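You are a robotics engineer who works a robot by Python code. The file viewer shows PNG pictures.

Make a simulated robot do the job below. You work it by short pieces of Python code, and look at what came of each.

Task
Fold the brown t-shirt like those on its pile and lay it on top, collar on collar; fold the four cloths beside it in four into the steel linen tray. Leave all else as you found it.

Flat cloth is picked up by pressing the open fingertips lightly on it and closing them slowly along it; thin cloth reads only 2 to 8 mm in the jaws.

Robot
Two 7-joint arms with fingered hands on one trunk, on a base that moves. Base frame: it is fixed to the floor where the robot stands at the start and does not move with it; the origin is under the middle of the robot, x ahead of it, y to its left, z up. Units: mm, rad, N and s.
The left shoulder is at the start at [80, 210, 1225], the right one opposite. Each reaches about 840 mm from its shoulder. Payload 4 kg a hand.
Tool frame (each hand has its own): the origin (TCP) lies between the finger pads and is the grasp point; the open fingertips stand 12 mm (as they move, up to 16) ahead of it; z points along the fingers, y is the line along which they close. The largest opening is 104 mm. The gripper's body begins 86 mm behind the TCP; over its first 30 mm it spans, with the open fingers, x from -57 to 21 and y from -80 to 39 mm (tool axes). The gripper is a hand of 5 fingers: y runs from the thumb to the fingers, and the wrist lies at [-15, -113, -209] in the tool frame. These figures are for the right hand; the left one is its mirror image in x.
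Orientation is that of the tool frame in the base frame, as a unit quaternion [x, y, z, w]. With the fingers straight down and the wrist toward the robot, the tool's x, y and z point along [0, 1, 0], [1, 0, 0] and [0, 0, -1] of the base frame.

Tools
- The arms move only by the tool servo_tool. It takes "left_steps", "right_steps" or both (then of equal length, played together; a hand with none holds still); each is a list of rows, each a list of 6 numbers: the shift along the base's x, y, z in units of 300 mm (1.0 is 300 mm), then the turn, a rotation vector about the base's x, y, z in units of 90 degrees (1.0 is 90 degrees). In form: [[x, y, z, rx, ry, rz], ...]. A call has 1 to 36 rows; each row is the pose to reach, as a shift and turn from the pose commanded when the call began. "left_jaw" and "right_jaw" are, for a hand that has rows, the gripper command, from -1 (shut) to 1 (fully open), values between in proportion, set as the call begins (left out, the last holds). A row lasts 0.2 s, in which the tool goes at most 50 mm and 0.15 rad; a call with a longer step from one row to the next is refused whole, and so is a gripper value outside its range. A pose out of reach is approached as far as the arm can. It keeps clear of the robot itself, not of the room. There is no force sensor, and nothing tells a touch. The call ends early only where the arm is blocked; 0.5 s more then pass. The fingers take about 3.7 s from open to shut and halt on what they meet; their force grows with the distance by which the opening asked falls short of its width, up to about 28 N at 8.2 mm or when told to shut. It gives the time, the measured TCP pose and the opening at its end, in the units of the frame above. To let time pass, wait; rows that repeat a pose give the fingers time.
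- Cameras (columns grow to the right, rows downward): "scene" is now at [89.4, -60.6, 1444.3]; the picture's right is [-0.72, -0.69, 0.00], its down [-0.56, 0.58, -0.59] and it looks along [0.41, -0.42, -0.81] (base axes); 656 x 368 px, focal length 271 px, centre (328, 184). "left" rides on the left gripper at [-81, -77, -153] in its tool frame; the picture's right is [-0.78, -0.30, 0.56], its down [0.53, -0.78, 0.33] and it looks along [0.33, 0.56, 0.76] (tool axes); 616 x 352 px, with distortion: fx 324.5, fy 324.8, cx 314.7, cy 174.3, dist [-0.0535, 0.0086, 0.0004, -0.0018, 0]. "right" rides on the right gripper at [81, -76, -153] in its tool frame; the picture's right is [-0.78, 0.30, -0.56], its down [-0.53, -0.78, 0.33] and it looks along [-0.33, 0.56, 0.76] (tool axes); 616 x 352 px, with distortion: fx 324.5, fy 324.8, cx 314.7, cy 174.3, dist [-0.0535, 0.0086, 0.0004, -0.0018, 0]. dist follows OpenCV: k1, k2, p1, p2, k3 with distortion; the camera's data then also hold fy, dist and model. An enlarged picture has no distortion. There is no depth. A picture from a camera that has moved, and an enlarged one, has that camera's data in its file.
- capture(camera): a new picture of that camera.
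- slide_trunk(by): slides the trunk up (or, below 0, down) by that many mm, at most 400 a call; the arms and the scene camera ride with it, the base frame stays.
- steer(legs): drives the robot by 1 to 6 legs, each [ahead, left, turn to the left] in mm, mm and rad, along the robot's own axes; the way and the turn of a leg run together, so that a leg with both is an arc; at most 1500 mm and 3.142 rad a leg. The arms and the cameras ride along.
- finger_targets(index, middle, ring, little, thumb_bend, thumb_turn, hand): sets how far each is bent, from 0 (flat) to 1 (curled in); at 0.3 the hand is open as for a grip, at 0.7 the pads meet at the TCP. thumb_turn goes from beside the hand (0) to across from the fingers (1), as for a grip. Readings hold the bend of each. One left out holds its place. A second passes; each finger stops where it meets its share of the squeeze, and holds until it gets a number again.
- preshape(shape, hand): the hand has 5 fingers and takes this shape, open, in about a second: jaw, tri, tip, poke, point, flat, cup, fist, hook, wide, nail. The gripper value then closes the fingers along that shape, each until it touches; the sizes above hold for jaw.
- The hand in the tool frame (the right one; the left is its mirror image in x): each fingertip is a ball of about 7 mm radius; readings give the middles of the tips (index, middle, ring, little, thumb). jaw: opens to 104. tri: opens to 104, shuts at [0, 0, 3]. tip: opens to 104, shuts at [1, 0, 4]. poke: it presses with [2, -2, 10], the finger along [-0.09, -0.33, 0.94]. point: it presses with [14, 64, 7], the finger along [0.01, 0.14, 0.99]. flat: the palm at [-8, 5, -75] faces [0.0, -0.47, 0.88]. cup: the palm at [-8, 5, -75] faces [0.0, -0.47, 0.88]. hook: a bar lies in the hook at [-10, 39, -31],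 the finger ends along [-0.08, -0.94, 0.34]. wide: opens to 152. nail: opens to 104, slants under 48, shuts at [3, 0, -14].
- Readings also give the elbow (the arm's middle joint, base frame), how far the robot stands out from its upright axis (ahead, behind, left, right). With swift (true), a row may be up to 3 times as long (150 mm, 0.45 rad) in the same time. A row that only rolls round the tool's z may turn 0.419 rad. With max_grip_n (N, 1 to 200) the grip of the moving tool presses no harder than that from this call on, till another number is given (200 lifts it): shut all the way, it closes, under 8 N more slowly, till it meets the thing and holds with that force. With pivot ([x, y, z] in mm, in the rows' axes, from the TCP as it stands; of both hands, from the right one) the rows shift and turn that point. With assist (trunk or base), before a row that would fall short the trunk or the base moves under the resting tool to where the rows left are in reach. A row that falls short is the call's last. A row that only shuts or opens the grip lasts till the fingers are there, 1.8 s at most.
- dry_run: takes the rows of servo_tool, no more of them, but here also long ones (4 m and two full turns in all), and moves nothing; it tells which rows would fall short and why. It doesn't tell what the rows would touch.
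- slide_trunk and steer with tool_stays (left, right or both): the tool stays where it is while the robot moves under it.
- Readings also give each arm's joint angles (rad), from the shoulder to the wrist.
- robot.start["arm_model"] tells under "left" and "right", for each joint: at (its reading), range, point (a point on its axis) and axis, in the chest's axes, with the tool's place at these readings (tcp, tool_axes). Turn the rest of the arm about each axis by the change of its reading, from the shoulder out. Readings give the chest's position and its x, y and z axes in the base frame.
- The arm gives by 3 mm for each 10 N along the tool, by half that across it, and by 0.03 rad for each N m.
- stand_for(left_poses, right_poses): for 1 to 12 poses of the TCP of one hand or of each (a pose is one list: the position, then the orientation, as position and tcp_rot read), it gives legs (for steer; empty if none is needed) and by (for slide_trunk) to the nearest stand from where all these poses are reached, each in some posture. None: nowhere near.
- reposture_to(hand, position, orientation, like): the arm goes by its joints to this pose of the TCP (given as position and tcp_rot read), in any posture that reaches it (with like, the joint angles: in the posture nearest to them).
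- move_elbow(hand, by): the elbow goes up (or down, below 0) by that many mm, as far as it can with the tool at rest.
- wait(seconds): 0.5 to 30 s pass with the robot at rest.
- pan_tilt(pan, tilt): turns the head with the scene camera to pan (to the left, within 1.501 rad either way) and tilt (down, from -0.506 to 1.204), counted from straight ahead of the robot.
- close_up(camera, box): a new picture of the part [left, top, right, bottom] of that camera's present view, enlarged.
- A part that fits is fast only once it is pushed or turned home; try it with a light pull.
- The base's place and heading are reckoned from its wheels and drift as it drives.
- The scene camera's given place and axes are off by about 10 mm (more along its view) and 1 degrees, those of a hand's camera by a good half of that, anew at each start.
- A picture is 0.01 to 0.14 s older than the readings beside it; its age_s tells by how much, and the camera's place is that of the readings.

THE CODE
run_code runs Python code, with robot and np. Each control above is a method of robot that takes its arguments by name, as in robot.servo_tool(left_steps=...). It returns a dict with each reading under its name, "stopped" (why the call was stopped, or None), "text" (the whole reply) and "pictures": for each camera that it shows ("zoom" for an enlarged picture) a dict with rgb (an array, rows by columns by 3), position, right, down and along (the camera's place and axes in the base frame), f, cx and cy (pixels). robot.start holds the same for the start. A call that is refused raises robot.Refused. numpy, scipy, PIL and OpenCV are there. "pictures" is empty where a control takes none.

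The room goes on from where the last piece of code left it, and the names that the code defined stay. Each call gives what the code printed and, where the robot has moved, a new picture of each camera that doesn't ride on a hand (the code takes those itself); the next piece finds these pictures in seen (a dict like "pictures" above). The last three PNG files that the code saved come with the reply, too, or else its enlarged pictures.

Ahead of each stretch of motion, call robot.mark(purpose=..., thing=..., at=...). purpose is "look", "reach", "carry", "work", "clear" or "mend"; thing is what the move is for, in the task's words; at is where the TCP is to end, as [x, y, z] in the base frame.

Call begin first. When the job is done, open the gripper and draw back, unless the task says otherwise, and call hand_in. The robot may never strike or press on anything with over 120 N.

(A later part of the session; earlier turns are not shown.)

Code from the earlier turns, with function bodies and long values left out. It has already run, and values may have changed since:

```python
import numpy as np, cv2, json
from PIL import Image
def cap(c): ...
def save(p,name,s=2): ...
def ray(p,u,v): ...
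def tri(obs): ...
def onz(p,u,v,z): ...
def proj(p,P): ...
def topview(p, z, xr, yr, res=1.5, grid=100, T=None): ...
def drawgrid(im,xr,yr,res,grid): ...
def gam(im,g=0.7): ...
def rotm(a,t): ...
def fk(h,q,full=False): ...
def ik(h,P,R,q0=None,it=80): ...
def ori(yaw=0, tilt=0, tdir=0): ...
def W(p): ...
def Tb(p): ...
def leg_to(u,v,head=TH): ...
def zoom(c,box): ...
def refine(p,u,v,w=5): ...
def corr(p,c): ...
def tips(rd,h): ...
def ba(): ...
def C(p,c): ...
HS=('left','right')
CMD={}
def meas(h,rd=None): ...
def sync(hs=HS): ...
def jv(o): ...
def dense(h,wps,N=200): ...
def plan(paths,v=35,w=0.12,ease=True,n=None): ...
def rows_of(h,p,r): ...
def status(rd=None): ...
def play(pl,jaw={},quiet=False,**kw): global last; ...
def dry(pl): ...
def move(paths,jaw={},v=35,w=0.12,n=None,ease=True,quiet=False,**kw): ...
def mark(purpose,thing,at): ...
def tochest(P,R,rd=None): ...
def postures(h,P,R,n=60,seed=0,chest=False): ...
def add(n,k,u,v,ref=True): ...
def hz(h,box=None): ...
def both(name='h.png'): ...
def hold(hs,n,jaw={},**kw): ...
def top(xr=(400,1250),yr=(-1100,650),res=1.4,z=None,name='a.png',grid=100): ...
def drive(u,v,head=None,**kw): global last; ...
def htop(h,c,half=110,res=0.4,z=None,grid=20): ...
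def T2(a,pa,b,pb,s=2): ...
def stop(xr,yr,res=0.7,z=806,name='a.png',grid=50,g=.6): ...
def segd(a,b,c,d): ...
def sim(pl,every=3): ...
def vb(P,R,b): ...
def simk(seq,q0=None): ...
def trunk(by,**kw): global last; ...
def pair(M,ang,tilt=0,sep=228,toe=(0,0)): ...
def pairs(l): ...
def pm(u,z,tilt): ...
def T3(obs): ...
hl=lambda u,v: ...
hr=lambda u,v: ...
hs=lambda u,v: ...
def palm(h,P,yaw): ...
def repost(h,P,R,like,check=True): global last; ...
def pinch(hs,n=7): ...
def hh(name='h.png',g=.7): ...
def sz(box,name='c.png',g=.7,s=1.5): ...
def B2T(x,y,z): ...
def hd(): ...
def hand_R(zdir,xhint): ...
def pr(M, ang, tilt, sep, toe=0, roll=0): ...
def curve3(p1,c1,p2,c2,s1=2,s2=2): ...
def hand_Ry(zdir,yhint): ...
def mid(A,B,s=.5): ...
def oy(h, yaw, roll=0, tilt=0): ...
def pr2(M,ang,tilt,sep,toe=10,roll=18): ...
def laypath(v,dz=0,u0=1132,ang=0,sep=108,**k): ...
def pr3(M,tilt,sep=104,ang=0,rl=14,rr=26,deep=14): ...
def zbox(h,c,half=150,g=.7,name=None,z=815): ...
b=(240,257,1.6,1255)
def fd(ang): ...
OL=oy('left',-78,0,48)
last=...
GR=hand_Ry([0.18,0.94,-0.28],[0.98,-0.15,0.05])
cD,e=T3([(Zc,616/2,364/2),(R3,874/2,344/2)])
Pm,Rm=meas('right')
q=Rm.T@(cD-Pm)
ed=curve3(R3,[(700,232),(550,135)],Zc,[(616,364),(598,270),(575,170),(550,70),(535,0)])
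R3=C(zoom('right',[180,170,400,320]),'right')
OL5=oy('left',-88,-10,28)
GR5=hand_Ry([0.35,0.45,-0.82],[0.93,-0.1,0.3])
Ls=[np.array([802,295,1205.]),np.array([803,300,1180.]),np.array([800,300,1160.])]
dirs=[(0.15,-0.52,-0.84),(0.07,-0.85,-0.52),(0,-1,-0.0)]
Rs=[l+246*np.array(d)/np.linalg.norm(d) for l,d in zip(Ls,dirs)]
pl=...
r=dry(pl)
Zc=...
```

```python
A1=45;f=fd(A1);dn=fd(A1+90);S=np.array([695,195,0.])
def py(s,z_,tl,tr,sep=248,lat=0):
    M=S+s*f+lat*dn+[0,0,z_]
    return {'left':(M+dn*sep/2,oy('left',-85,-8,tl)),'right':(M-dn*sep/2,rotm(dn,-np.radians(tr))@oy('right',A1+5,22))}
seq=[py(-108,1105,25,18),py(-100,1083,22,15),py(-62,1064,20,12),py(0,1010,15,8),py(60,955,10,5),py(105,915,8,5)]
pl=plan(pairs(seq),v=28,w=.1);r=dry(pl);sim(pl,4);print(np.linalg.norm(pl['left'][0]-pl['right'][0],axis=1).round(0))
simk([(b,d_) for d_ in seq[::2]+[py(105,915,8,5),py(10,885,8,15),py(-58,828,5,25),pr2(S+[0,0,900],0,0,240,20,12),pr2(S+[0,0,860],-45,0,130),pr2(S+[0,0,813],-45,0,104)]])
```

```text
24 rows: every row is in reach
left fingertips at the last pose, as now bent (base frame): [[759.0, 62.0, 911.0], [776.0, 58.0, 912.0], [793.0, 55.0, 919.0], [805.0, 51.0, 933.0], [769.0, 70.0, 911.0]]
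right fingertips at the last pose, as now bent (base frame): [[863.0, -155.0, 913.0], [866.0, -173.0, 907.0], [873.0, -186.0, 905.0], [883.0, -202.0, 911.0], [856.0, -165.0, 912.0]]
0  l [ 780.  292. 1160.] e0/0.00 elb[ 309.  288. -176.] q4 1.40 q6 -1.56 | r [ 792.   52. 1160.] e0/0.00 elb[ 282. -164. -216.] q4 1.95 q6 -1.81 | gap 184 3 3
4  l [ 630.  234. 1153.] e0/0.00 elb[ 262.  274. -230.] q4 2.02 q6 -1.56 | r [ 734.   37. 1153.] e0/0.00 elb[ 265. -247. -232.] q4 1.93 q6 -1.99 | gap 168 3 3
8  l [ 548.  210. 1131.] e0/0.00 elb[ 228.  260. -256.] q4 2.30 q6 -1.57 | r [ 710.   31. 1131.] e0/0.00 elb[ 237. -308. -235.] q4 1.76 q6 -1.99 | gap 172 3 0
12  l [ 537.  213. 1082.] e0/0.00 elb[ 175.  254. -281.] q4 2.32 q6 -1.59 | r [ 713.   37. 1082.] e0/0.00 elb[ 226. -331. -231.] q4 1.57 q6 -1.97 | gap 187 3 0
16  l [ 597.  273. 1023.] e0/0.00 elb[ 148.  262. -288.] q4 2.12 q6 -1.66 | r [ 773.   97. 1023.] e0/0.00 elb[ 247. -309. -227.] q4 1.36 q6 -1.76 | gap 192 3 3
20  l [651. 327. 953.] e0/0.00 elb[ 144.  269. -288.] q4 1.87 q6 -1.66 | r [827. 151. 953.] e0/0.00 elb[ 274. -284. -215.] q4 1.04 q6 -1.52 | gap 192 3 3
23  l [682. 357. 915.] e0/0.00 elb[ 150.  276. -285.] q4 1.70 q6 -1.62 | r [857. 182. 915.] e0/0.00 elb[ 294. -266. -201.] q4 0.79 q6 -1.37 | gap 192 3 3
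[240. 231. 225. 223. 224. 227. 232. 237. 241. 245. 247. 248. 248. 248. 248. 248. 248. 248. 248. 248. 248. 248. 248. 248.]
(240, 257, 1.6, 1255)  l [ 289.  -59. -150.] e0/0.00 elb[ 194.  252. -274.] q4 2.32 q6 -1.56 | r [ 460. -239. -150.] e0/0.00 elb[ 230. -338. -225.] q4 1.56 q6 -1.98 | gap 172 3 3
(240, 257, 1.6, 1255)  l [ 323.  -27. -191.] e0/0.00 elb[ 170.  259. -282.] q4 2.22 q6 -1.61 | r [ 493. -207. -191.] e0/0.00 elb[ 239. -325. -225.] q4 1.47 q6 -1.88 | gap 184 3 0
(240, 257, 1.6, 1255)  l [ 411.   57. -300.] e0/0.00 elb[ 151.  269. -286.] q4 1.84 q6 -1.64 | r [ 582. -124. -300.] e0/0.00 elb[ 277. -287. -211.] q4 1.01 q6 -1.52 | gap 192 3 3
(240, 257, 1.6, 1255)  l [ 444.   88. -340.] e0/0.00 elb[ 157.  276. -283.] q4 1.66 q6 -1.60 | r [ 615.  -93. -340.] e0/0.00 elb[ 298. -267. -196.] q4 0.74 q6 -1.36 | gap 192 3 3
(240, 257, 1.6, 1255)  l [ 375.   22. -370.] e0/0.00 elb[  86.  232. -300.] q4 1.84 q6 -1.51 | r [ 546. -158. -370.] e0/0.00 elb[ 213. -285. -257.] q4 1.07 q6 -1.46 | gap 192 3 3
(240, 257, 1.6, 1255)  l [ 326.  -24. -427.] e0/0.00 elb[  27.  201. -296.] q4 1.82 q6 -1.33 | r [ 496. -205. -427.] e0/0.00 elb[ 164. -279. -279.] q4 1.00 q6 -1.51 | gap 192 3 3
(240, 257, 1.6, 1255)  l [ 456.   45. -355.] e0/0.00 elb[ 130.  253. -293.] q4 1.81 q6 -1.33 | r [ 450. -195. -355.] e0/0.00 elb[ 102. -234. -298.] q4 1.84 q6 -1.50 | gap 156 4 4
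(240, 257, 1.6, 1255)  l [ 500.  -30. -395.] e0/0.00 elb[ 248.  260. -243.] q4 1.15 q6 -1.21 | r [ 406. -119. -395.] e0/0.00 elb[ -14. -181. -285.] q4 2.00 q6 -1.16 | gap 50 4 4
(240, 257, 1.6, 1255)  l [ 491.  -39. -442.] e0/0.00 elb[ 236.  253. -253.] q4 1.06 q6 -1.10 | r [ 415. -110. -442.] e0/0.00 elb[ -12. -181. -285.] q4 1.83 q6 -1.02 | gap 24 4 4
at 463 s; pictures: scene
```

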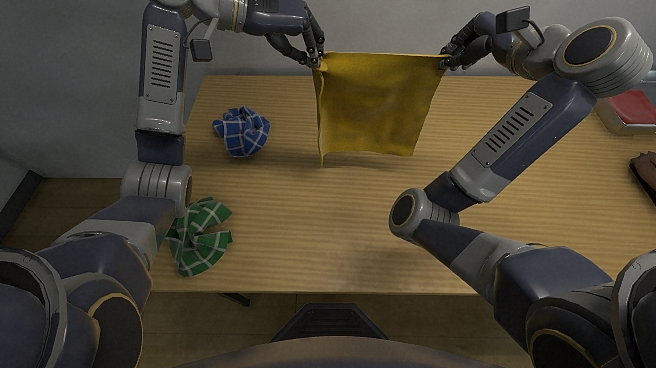

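```python
def py(s,z_,tl,tr,sep=248,lat=0,ang=None,M=None):
    a=A1 if ang is None else ang;d_=fd(a+90);M=(S+s*f+lat*dn if M is None else np.r_[M,0])+[0,0,z_]
    return {'left':(M+d_*sep/2,oy('left',-85,-8,tl)),'right':(M-d_*sep/2,rotm(d_,-np.radians(tr))@oy('right',a,20))}
pl=plan(pairs([py(0,1140,27,28,ang=22,M=[700,150]),py(-105,1105,25,30)]),v=28,w=.1);r=dry(pl);sim(pl,4)
if 'every row is in reach' in r['text']:
    play(pl);Zc=sz([260,60,500,280],s=2,g=.7);hh()
```

```text
12 rows: every row is in reach
left fingertips at the last pose, as now bent (base frame): [[564.0, -18.0, 1102.0], [581.0, -22.0, 1103.0], [598.0, -22.0, 1109.0], [612.0, -22.0, 1122.0], [574.0, -10.0, 1099.0]]
right fingertips at the last pose, as now bent (base frame): [[670.0, -234.0, 1106.0], [674.0, -251.0, 1098.0], [680.0, -265.0, 1097.0], [686.0, -282.0, 1103.0], [663.0, -242.0, 1100.0]]
0  l [ 789.  298. 1159.] e0/0.00 elb[ 311.  290. -172.] q4 1.36 q6 -1.56 | r [ 796.   52. 1159.] e0/0.00 elb[ 280. -163. -217.] q4 1.95 q6 -1.79 | gap 191 3 3
4  l [ 686.  275. 1146.] e0/0.00 elb[ 265.  288. -222.] q4 1.82 q6 -1.59 | r [ 758.   37. 1146.] e0/0.00 elb[ 277. -189. -224.] q4 1.92 q6 -1.95 | gap 193 3 3
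8  l [ 585.  237. 1123.] e0/0.00 elb[ 219.  270. -259.] q4 2.20 q6 -1.59 | r [ 724.   34. 1123.] e0/0.00 elb[ 245. -250. -246.] q4 1.78 q6 -1.99 | gap 181 3 0
11  l [ 533.  208. 1105.] e0/0.00 elb[ 190.  253. -276.] q4 2.35 q6 -1.57 | r [ 708.   33. 1105.] e0/0.00 elb[ 224. -280. -253.] q4 1.68 q6 -1.99 | gap 153 3 0
left [ 531.8  209.5 1105.9] err [-1.2  1.   0.9] [-0.007  0.002  0.002] open 0.0 elbow [424. 509. 977.] q [ 0.25  0.44 -0.68  2.36  1.   -1.58 -0.36]
right [ 708.7   36.2 1105.2] err [0.3 3.1 0.2] [-0.001  0.013  0.002] open 0.0 elbow [ 482.  -12. 1003.] q [ 0.42  0.64  0.27  1.69  1.25 -2.01 -0.59]
t 466.2 base [240. 257.] 1.6 chest z 1255.2 stopped None
at 467 s; pictures: scene, c.png, h.png
```

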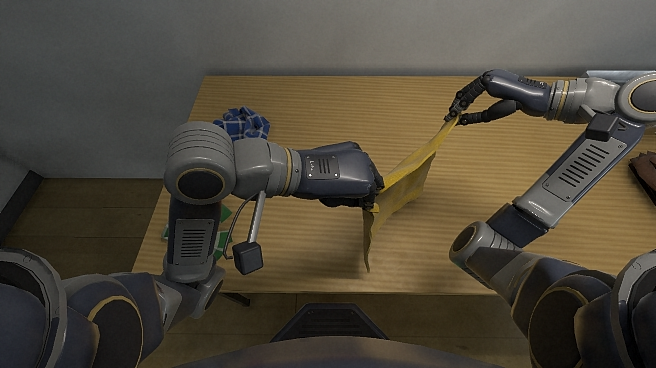

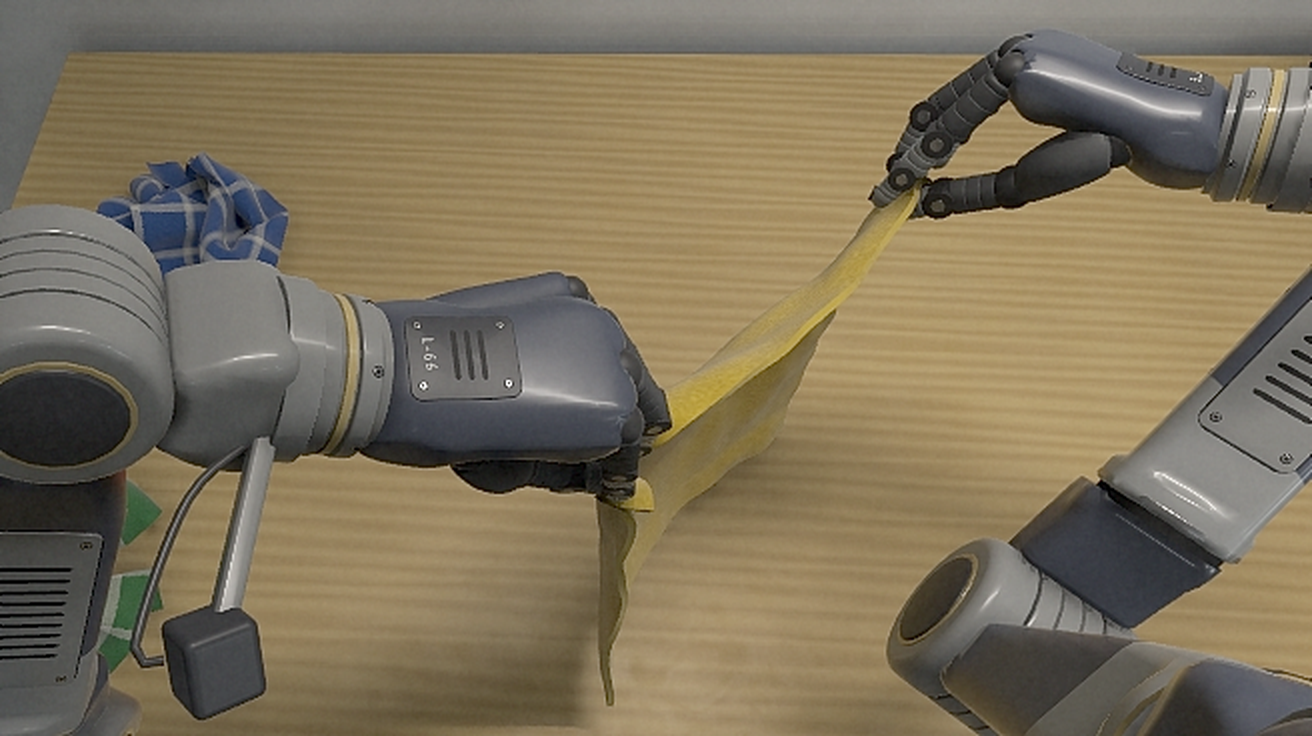

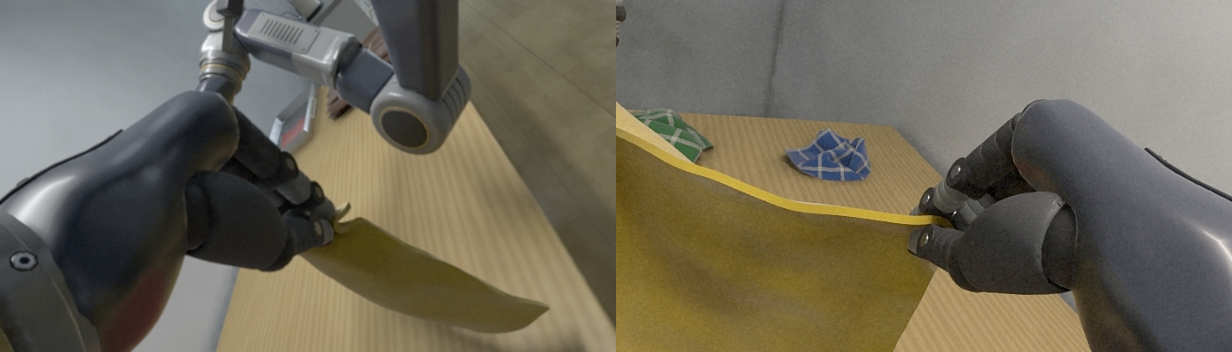

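```python
seq=[py(-98,1080,22,28,252),py(-58,1060,20,22,253),py(2,1008,15,14,254),py(62,953,10,8,254),py(105,915,8,5,254)]
pl=plan(pairs(seq),v=26,w=.1);r=dry(pl)
if 'every row is in reach' in r['text']:
    mark('work','yellow cloth',seq[-1]['left'][0]);play(pl);p=stop((430,930),(-60,440),0.6,z=805);Zc=sz([250,90,460,280],s=2,g=.7);hh()
```

```text
13 rows: every row is in reach
left fingertips at the last pose, as now bent (base frame): [[758.0, 65.0, 911.0], [774.0, 61.0, 912.0], [792.0, 58.0, 919.0], [804.0, 54.0, 933.0], [768.0, 73.0, 911.0]]
right fingertips at the last pose, as now bent (base frame): [[865.0, -158.0, 913.0], [866.0, -176.0, 907.0], [872.0, -190.0, 906.0], [880.0, -207.0, 912.0], [858.0, -167.0, 912.0]]
left [678.7 359.7 915.3] err [-0.7  0.6  0.3] [-0.003 -0.001 -0.   ] open 0.0 elbow [384. 528. 968.] q [ 0.6   0.35 -0.65  1.71  0.98 -1.64 -1.24]
right [858.6 183.1 914.8] err [-0.5  3.7 -0.2] [-0.001  0.011  0.001] open 0.0 elbow [ 532.   15. 1037.] q [ 0.16  0.82 -0.22  0.9   0.89 -1.37 -0.66]
t 472.3 base [240. 257.] 1.6 chest z 1255.4 stopped None
at 472 s; pictures: scene, a.png, c.png, h.png
```

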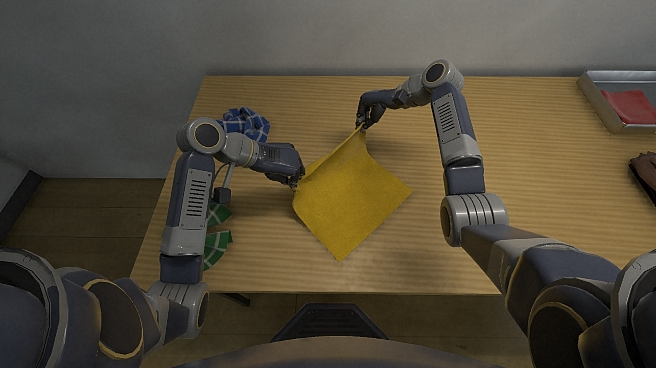

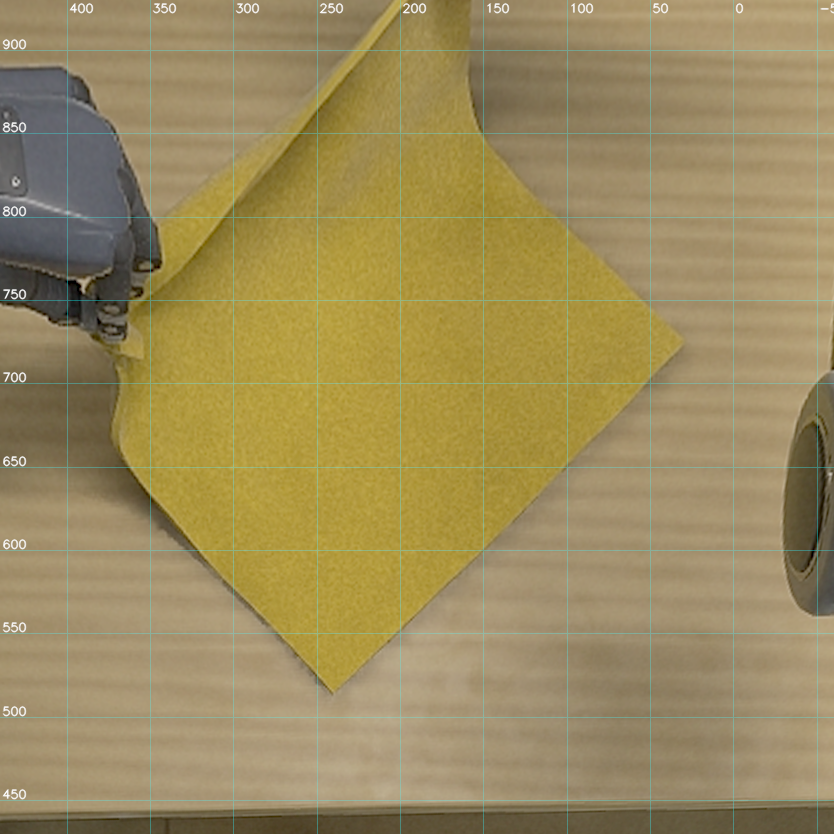

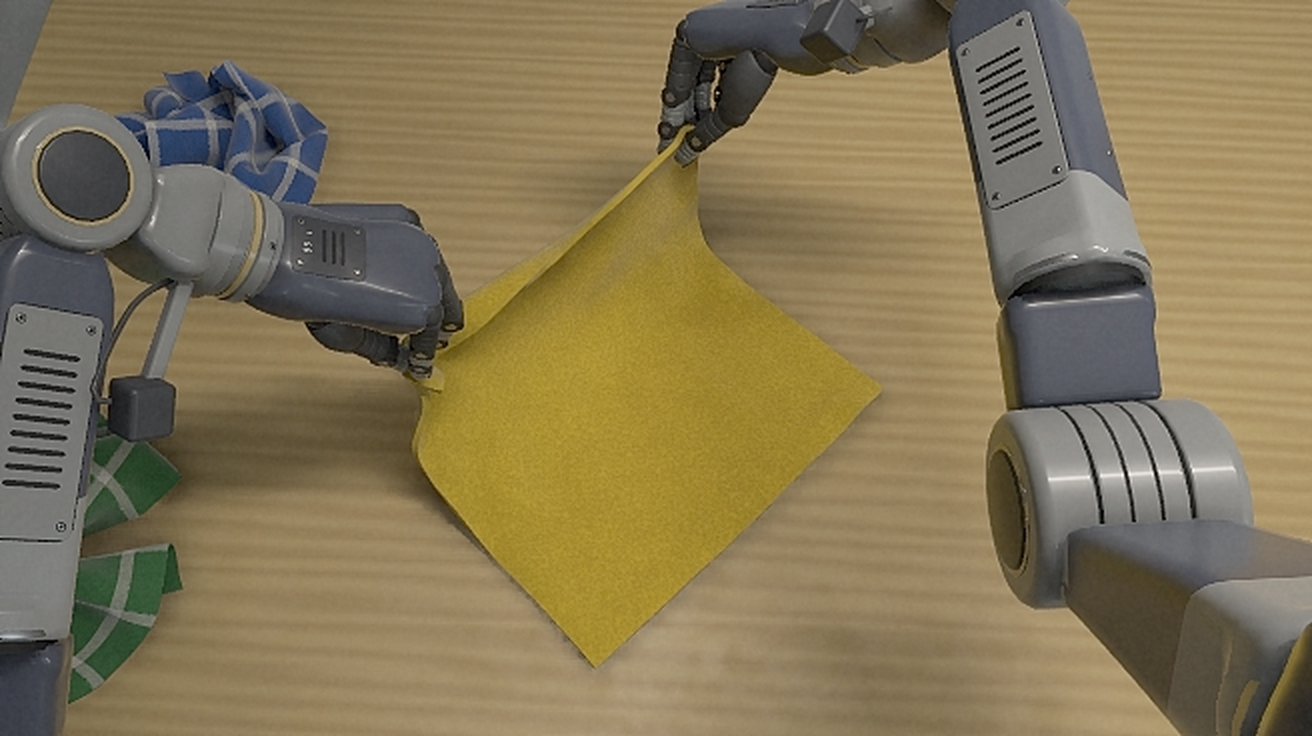

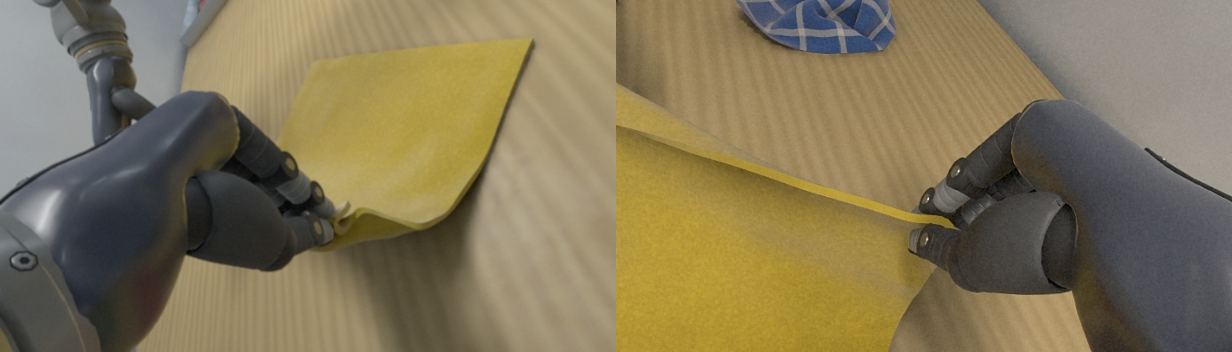

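```python
TL=np.array([545,250,0.]);TR=np.array([723,59,0.])
def pf(s,zl,zr,tl,tr,yl=-88): return {'left':(TL+s*f+[0,0,zl],oy('left',yl,-4,tl)),'right':(TR+s*f+[0,0,zr],rotm(dn,-np.radians(tr))@oy('right',A1,15))}
seq=[pf(135,912,912,8,10),pf(75,892,893,6,18,-92),pf(25,858,860,4,26,-96),pf(0,822,827,2,32,-98)]
pl=plan(pairs(seq),v=24,w=.1);r=dry(pl);sim(pl,5)
if 'every row is in reach' in r['text']:
    mark('work','yellow cloth',seq[-1]['left'][0]);play(pl);both('a.png');Zc=sz([270,110,440,280],s=2,g=.7);hh()
```

```text
11 rows: every row is in reach
left fingertips at the last pose, as now bent (base frame): [[591.0, 19.0, 818.0], [607.0, 11.0, 818.0], [623.0, 4.0, 824.0], [634.0, -5.0, 837.0], [603.0, 24.0, 819.0]]
right fingertips at the last pose, as now bent (base frame): [[694.0, -216.0, 827.0], [697.0, -233.0, 821.0], [703.0, -248.0, 821.0], [707.0, -265.0, 828.0], [687.0, -223.0, 823.0]]
0  l [671. 358. 915.] e0/0.00 elb[ 144.  270. -287.] q4 1.72 q6 -1.65 | r [851. 175. 915.] e0/0.00 elb[ 270. -249. -228.] q4 0.98 q6 -1.37 | gap 200 3 3
5  l [593. 298. 889.] e0/0.00 elb[  94.  237. -299.] q4 1.85 q6 -1.68 | r [771. 107. 890.] e0/0.00 elb[ 162. -249. -285.] q4 1.36 q6 -1.43 | gap 203 2 3
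10  l [545. 250. 822.] e0/0.00 elb[  45.  210. -299.] q4 1.78 q6 -1.53 | r [723.  59. 827.] e0/0.00 elb[ 119. -236. -296.] q4 1.19 q6 -1.50 | gap 197 2 3
left [544.5 250.2 824.2] err [-0.5  0.2  2.2] [-0.     0.004 -0.001] open 0.0 elbow [285. 465. 957.] q [ 0.46 -0.06 -0.83  1.79  0.61 -1.54 -1.35]
right [722.1  62.1 827. ] err [-0.9  3.1 -0. ] [-0.002  0.01  -0.004] open 0.0 elbow [368.  24. 958.] q [ 0.56  0.22 -0.01  1.21  1.23 -1.49 -1.44]
t 474.9 base [240. 257.] 1.6 chest z 1255.5 stopped None
at 475 s; pictures: scene, a.png, c.png, h.png
```

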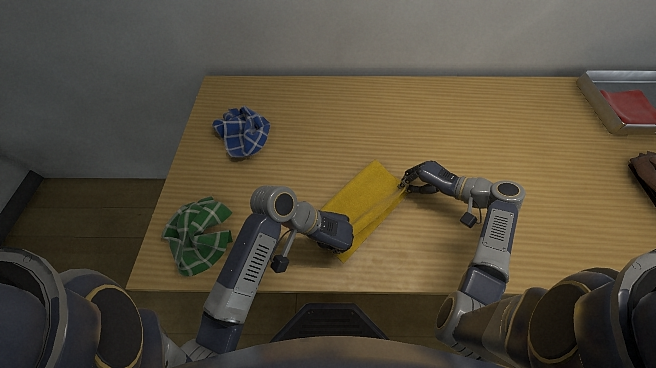

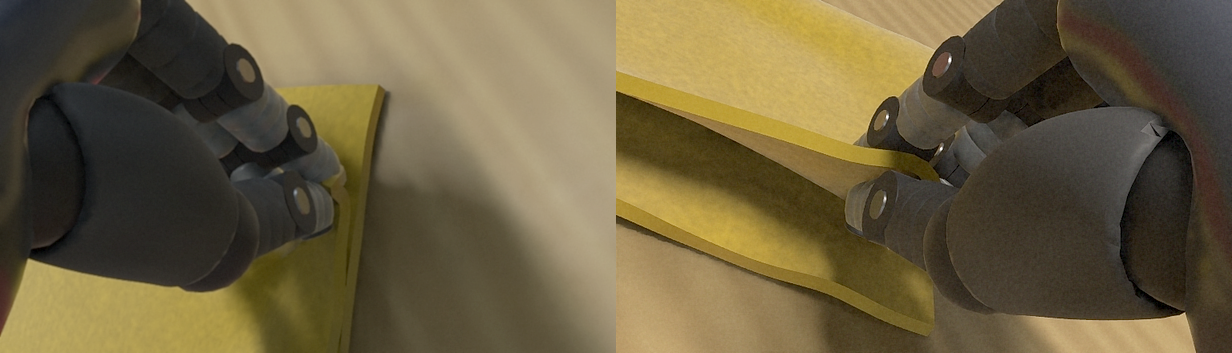

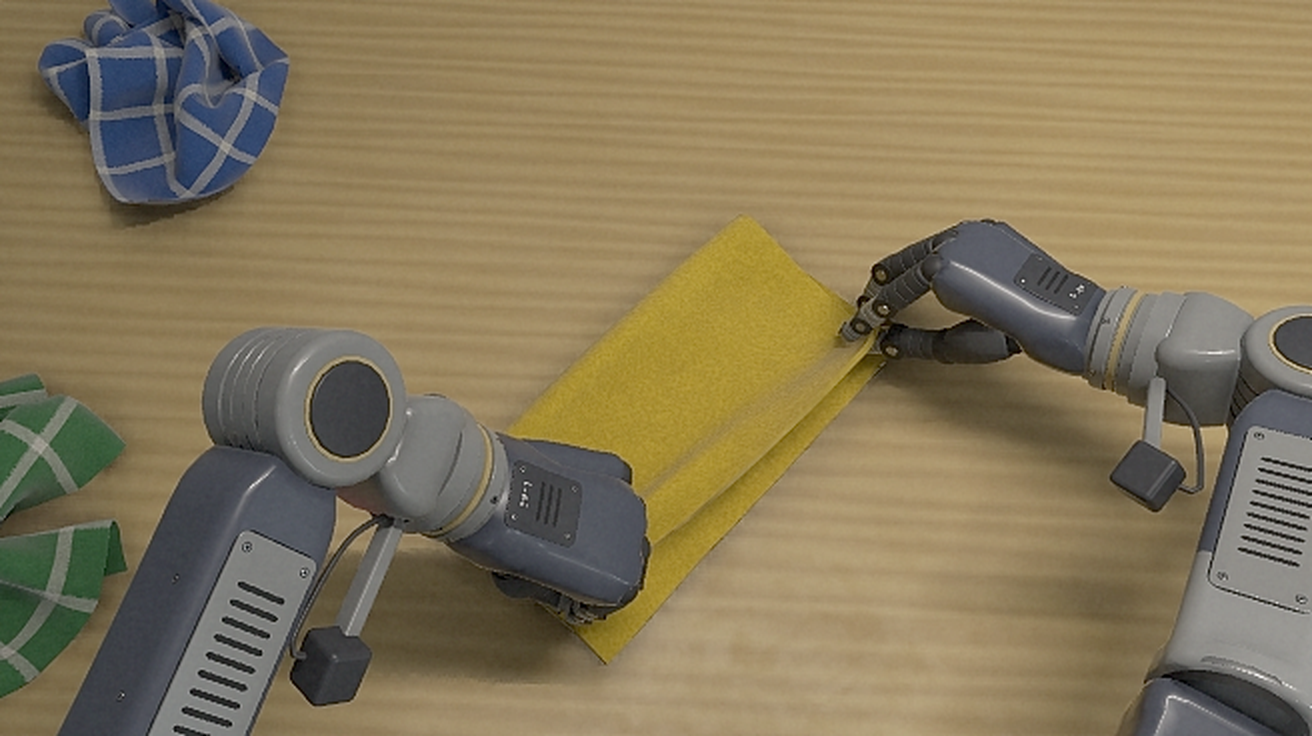

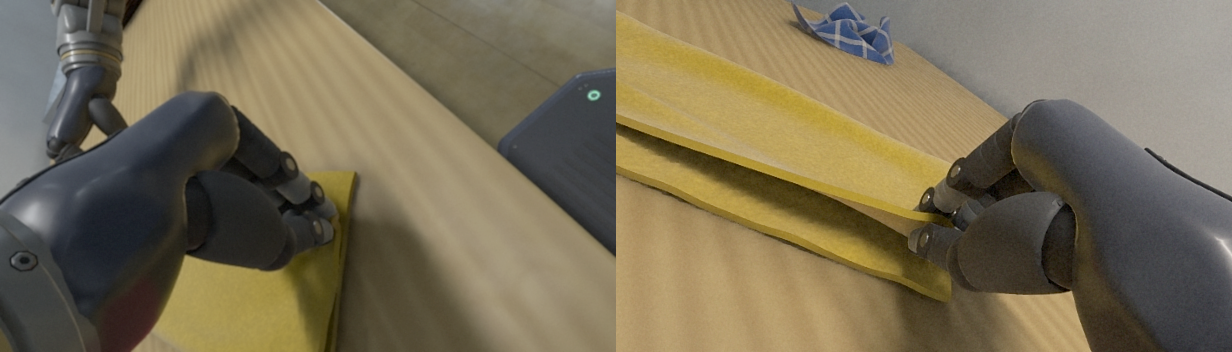

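```python
mark('clear','yellow cloth',TL+[0,0,880])
Lc,Rc=CMD['left'][0],CMD['right'][0]
move({'left':[Lc+[0,0,6]],'right':[Rc+[0,0,3]]},{'left':40,'right':40},n=6,ease=False,quiet=True);both('a.png')
print(last['left_opening'],last['right_opening'])
hv=pr2([680,200,905],-15,0,250,12,14)
pl=plan({'left':[Lc+[0,0,30],(Lc+[30,25,70],mid(CMD['left'][1],hv['left'][1],.4)),hv['left']],'right':[Rc-18*f-16*dn+[0,0,10],(Rc-30*f-22*dn+[0,0,55],mid(CMD['right'][1],hv['right'][1],.3)),hv['right']]},v=28,w=.13)
r=dry(pl);sim(pl,5)
if 'every row is in reach' in r['text'] and min(last['left_opening'],last['right_opening'])>35:
    play(pl);p=stop((430,930),(-60,440),0.6,z=808,name='c.png');hh()
```

```text
41.6 40.7
13 rows: every row is in reach
left fingertips at the last pose, as now bent (base frame): [[793.0, -8.0, 903.0], [805.0, 4.0, 899.0], [819.0, 13.0, 899.0], [834.0, 24.0, 906.0], [762.0, 39.0, 902.0]]
right fingertips at the last pose, as now bent (base frame): [[656.0, -182.0, 902.0], [648.0, -197.0, 898.0], [642.0, -212.0, 898.0], [636.0, -229.0, 906.0], [604.0, -164.0, 902.0]]
0  l [545. 250. 839.] e0/0.00 elb[  53.  215. -300.] q4 1.82 q6 -1.56 | r [722.  47. 833.] e0/0.00 elb[ 125. -240. -295.] q4 1.19 q6 -1.53 | gap 208 2 0
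5  l [576. 275. 892.] e0/0.00 elb[  55.  214. -300.] q4 1.98 q6 -1.56 | r [717.  22. 882.] e0/0.00 elb[ 105. -227. -299.] q4 1.54 q6 -1.48 | gap 234 3 3
10  l [677. 311. 904.] e0/0.00 elb[ 122.  249. -295.] q4 1.83 q6 -1.40 | r [667.  61. 904.] e0/0.00 elb[  38. -192. -297.] q4 2.05 q6 -1.35 | gap 179 4 4
12  l [712. 321. 905.] e0/0.00 elb[ 148.  259. -288.] q4 1.74 q6 -1.36 | r [648.  79. 905.] e0/0.00 elb[  20. -190. -294.] q4 2.14 q6 -1.37 | gap 153 4 4
left [711.4 321.2 904.7] err [-0.9  0.5 -0.3] [-0.003 -0.001  0.002] open 41.6 elbow [385. 518. 966.] q [ 0.47  0.33 -0.74  1.75  0.53 -1.36 -0.04]
right [647.8  82.6 905.5] err [0.2 3.3 0.5] [ 0.006  0.007 -0.004] open 40.7 elbow [271.  63. 960.] q [ 0.36 -0.14 -0.2   2.14  0.23 -1.38  0.02]
t 479.7 base [240. 257.] 1.6 chest z 1254.5 stopped None
at 480 s; pictures: scene, a.png, c.png, h.png
```

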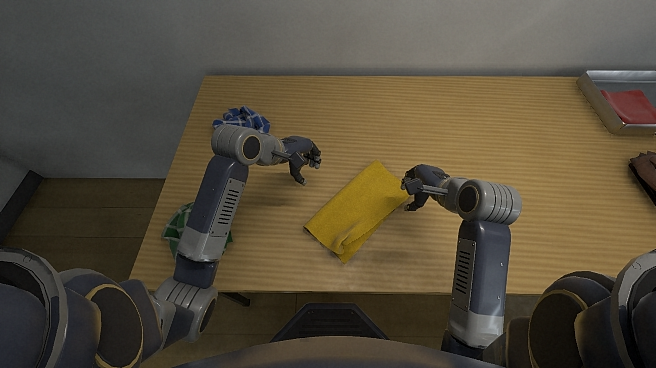

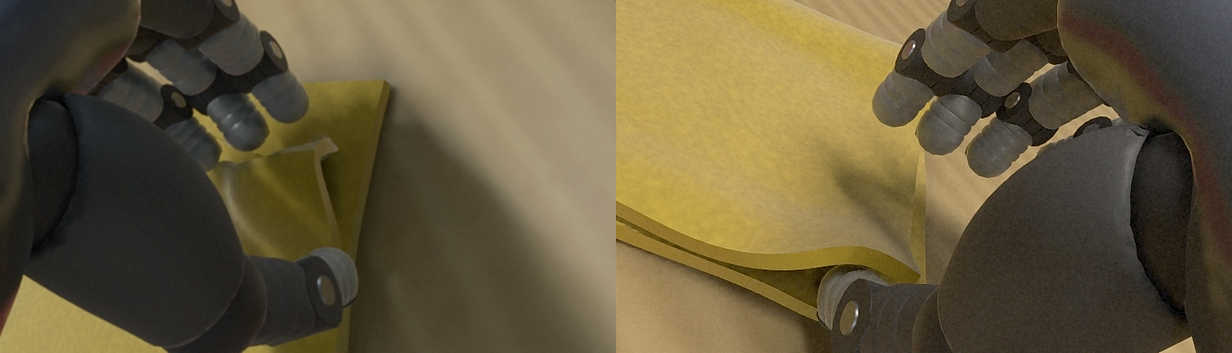

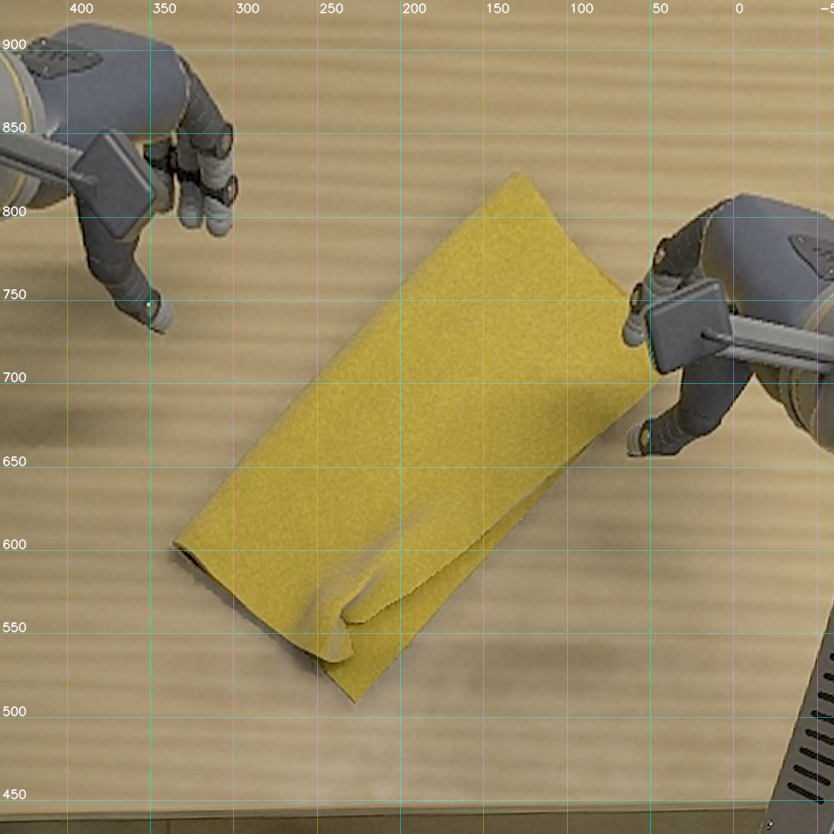

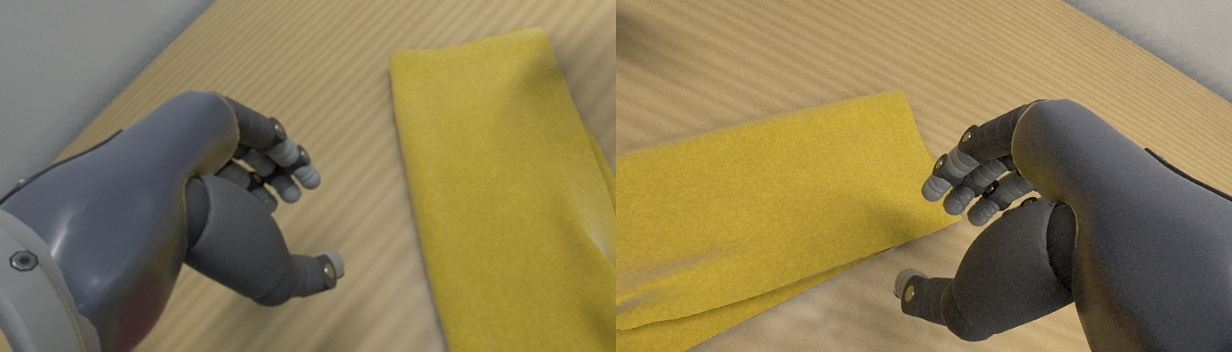

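```python
Zc=sz([310,222,370,268],s=2,g=.8)
```

```text
at 480 s; pictures: c.png
```

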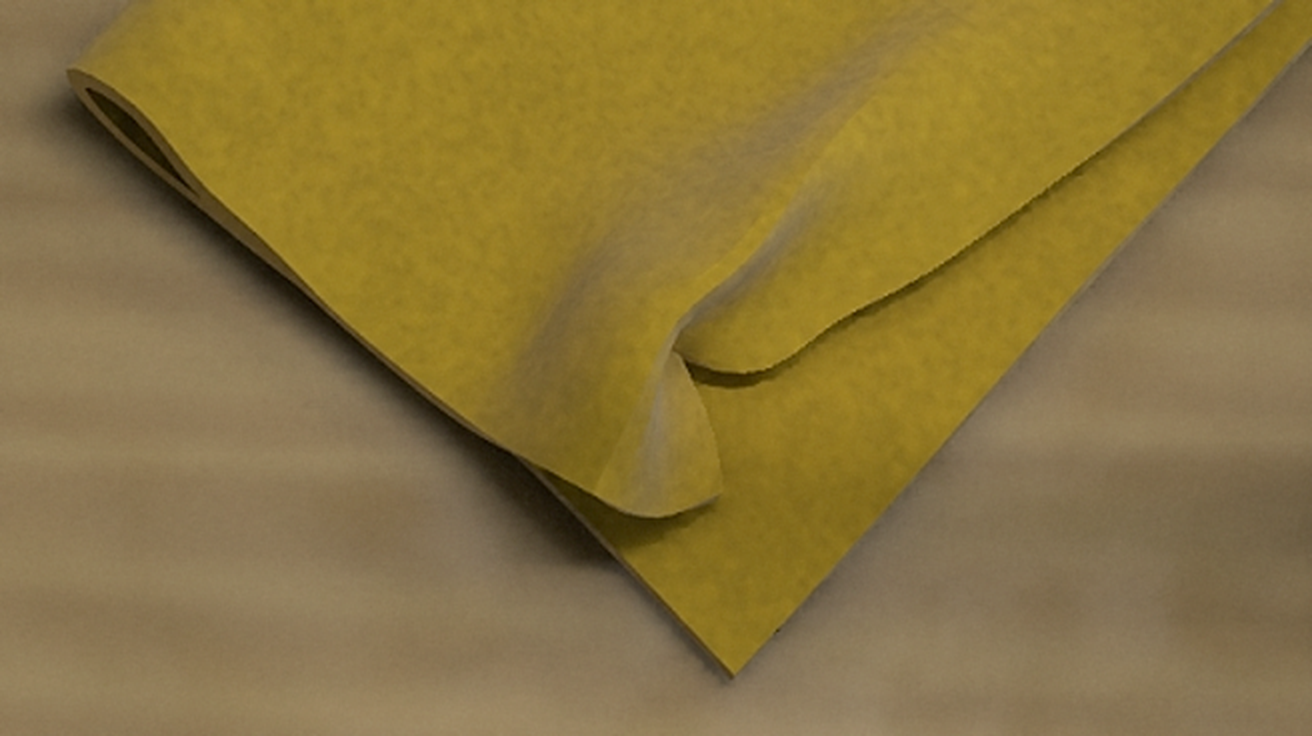

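```python
ang=-42.7;M=np.array([665.5,181,813.])+11*fd(ang)
pl=plan(pairs([pr2(M+[0,0,60],ang+5,1,140),pr2(M+[0,0,22],ang,1,102)]),v=28)
r=dry(pl);sim(pl,3)
if 'every row is in reach' in r['text']:
    mark('reach','yellow cloth',M)
    last=robot.preshape(shape='tip',hand='left');last=robot.preshape(shape='tip',hand='right')
    play(pl,{'left':40,'right':40})
    Image.fromarray(np.hstack([htop('left',M,120,0.4,z=808),htop('right',M,120,0.4,z=808)])).save('c.png')
    for h in HS: print(Tb(tips(last,h)).round(1)[[0,4]].tolist())
```

```text
6 rows: every row is in reach
left fingertips at the last pose, as now bent (base frame): [[734.0, -109.0, 834.0], [749.0, -105.0, 828.0], [766.0, -102.0, 827.0], [784.0, -99.0, 834.0], [726.0, -55.0, 832.0]]
right fingertips at the last pose, as now bent (base frame): [[664.0, -139.0, 833.0], [650.0, -149.0, 828.0], [637.0, -159.0, 827.0], [623.0, -170.0, 834.0], [628.0, -97.0, 832.0]]
0  l [714. 305. 904.] e0/0.00 elb[ 159.  263. -285.] q4 1.70 q6 -1.35 | r [643.  84. 904.] e0/0.00 elb[   8. -187. -291.] q4 2.16 q6 -1.33 | gap 137 4 4
3  l [716. 227. 871.] e0/0.00 elb[ 209.  258. -267.] q4 1.39 q6 -1.21 | r [631. 120. 871.] e0/0.00 elb[ -47. -177. -271.] q4 2.13 q6 -1.07 | gap 58 4 4
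5  l [708. 211. 835.] e0/0.00 elb[ 209.  252. -268.] q4 1.28 q6 -1.13 | r [639. 136. 835.] e0/0.00 elb[ -43. -177. -273.] q4 1.98 q6 -1.00 | gap 22 4 4
left [707.  211.  835.3] err [-1.1  0.   0.3] [-0.001  0.     0.001] open 33.9 elbow [444. 509. 985.] q [ 0.19  0.5  -0.79  1.29  0.87 -1.14 -0.38]
right [638.4 140.  835.1] err [-0.6  3.9  0.1] [0.01  0.005 0.001] open 38.6 elbow [204.  80. 984.] q [ 0.38 -0.39 -0.61  1.98 -0.51 -0.99  0.95]
t 483.2 base [240. 257.] 1.6 chest z 1255.5 stopped None
[[720.1, 191.7, 832.5], [690.9, 229.6, 831.2]]
[[661.5, 126.6, 831.2], [615.0, 156.1, 832.6]]
at 483 s; pictures: scene, c.png
```

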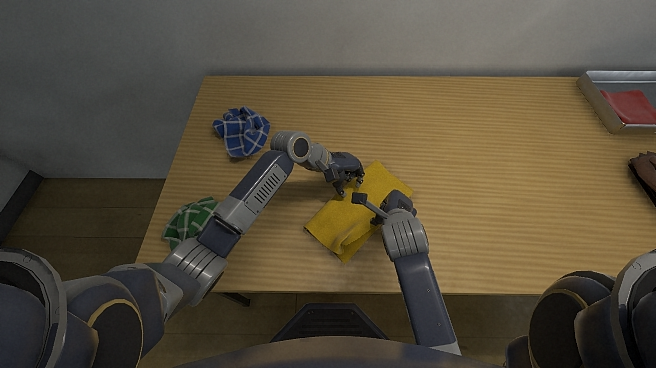

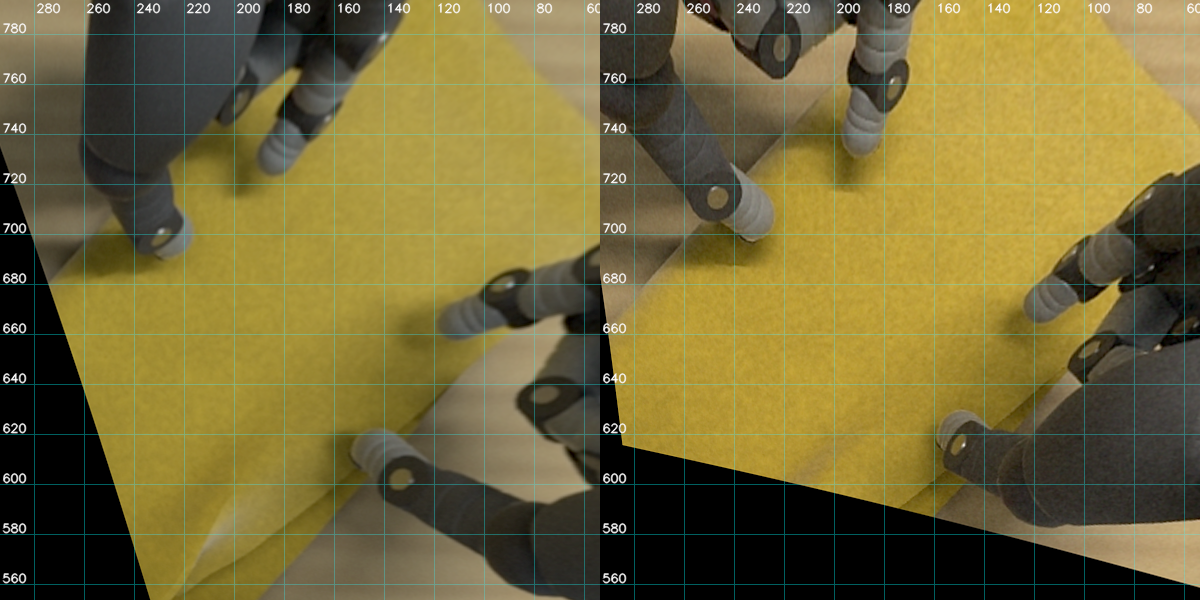

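```python
M=M+2*fd(ang+90)
move(pairs([pr2(M,ang,1,100)]),v=8)
for h in HS: print(Tb(tips(last,h)).round(1)[[0,4]].tolist())
pinch(HS,9)
mark('work','yellow cloth',M+[0,0,170])
move(pairs([pr2(M+[0,0,50],ang,1,102)]),v=14)
both('a.png');hh()
```

```text
left [708.5 212.  816.5] err [-0.4  0.2  3.5] [-0.003 -0.003  0.005] open 39.1 elbow [442. 507. 984.] q [ 0.18  0.49 -0.78  1.23  0.89 -1.09 -0.43]
right [641.1 141.4 817. ] err [0.1 3.2 4. ] [0.011 0.    0.002] open 40.0 elbow [206.  81. 984.] q [ 0.38 -0.38 -0.59  1.92 -0.52 -0.93  0.97]
t 484.5 base [240. 257.] 1.6 chest z 1255.7 stopped None
[[724.2, 190.5, 813.0], [690.4, 233.7, 812.9]]
[[664.7, 128.0, 813.8], [617.1, 158.0, 814.0]]
left tips [-2.3, 3.8, 3.4] [9.1, -4.0, -52.6] [-0.5, -12.4, 2.8]
right tips [1.0, 7.8, 4.5] [-8.7, -4.5, -51.1] [1.9, -9.4, 2.9]
left [708.6 212.5 863. ] err [-0.9 -0.   0. ] [ 0.001 -0.001  0.005] open 0.0 elbow [452. 514. 989.] q [ 0.21  0.53 -0.8   1.36  0.87 -1.2  -0.31]
right [640.3 141.8 863.6] err [-0.   4.2  0.6] [0.01  0.005 0.003] open 0.6 elbow [214.  76. 978.] q [ 0.37 -0.35 -0.65  2.06 -0.51 -1.11  0.94]
t 488.2 base [240. 257.] 1.6 chest z 1254.8 stopped None
at 488 s; pictures: scene, a.png, h.png
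```

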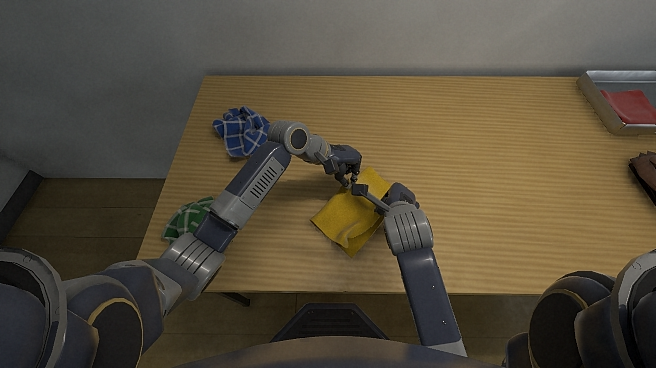

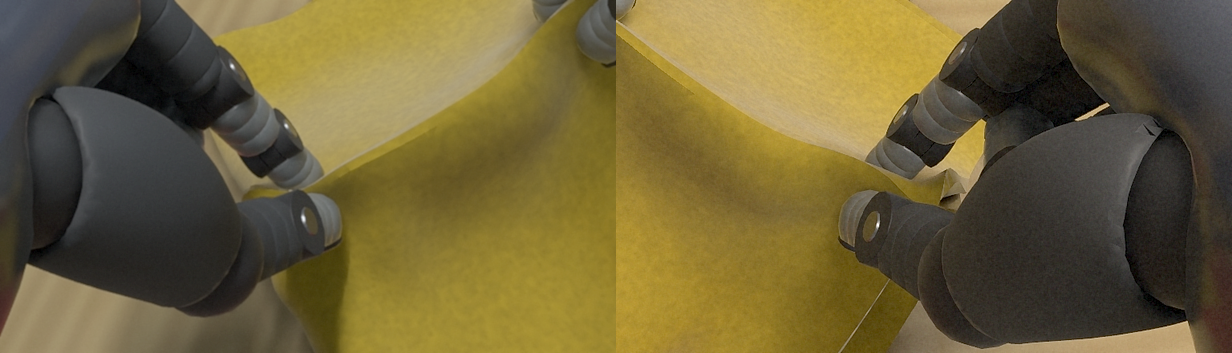

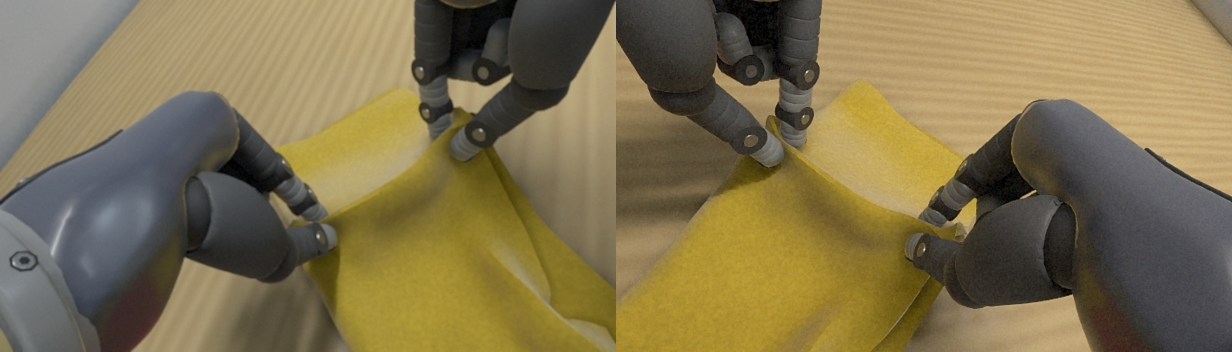

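```python
pl=plan(pairs([pr2(M+[0,0,110],ang+3,4,103),pr2([700,195,990],-28,14,104),pr2([760,240,1055],-8,24,104),pr2(B2T(565,0,1085),hd(),28,104)]),v=26)
r=dry(pl);sim(pl,4)
if 'every row is in reach' in r['text']:
    play(pl);hh();Zc=sz([260,40,400,150],s=2)
```

```text
14 rows: every row is in reach
left fingertips at the last pose, as now bent (base frame): [[868.0, -18.0, 1083.0], [854.0, 20.0, 1132.0], [862.0, 35.0, 1134.0], [867.0, 47.0, 1136.0], [858.0, -10.0, 1077.0]]
right fingertips at the last pose, as now bent (base frame): [[839.0, -108.0, 1085.0], [800.0, -125.0, 1133.0], [793.0, -141.0, 1134.0], [790.0, -154.0, 1136.0], [824.0, -104.0, 1079.0]]
0  l [709. 213. 874.] e0/0.00 elb[ 215.  255. -264.] q4 1.38 q6 -1.21 | r [640. 137. 874.] e0/0.00 elb[ -33. -178. -277.] q4 2.08 q6 -1.13 | gap 22 4 4
4  l [716. 228. 966.] e0/0.00 elb[ 203.  262. -269.] q4 1.69 q6 -1.27 | r [659. 142. 966.] e0/0.00 elb[  15. -201. -293.] q4 2.27 q6 -1.33 | gap 24 4 4
8  l [ 751.  274. 1036.] e0/0.00 elb[ 191.  265. -273.] q4 1.91 q6 -1.23 | r [ 725.  173. 1036.] e0/0.00 elb[ 119. -238. -296.] q4 2.19 q6 -1.35 | gap 24 4 4
12  l [ 798.  320. 1081.] e0/0.00 elb[ 208.  267. -265.] q4 1.93 q6 -1.20 | r [ 799.  216. 1081.] e0/0.00 elb[ 207. -266. -265.] q4 1.94 q6 -1.21 | gap 24 4 4
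13  l [ 804.  325. 1085.] e0/0.00 elb[ 210.  267. -264.] q4 1.92 q6 -1.20 | r [ 807.  221. 1085.] e0/0.00 elb[ 214. -267. -261.] q4 1.91 q6 -1.19 | gap 24 4 4
left [ 802.7  325.7 1085.1] err [-0.9  0.7  0.1] [ 0.    -0.005  0.002] open 0.0 elbow [446. 525. 989.] q [ 0.32  0.54 -0.62  1.94  0.27 -1.2   0.33]
right [ 806.7  224.8 1085.3] err [0.1 3.6 0.3] [0.001 0.01  0.003] open 0.6 elbow [470.  -9. 996.] q [ 0.32  0.58 -0.67  1.91  0.28 -1.2   0.39]
t 491.5 base [240. 257.] 1.6 chest z 1255.2 stopped None
at 492 s; pictures: scene, h.png, c.png
```

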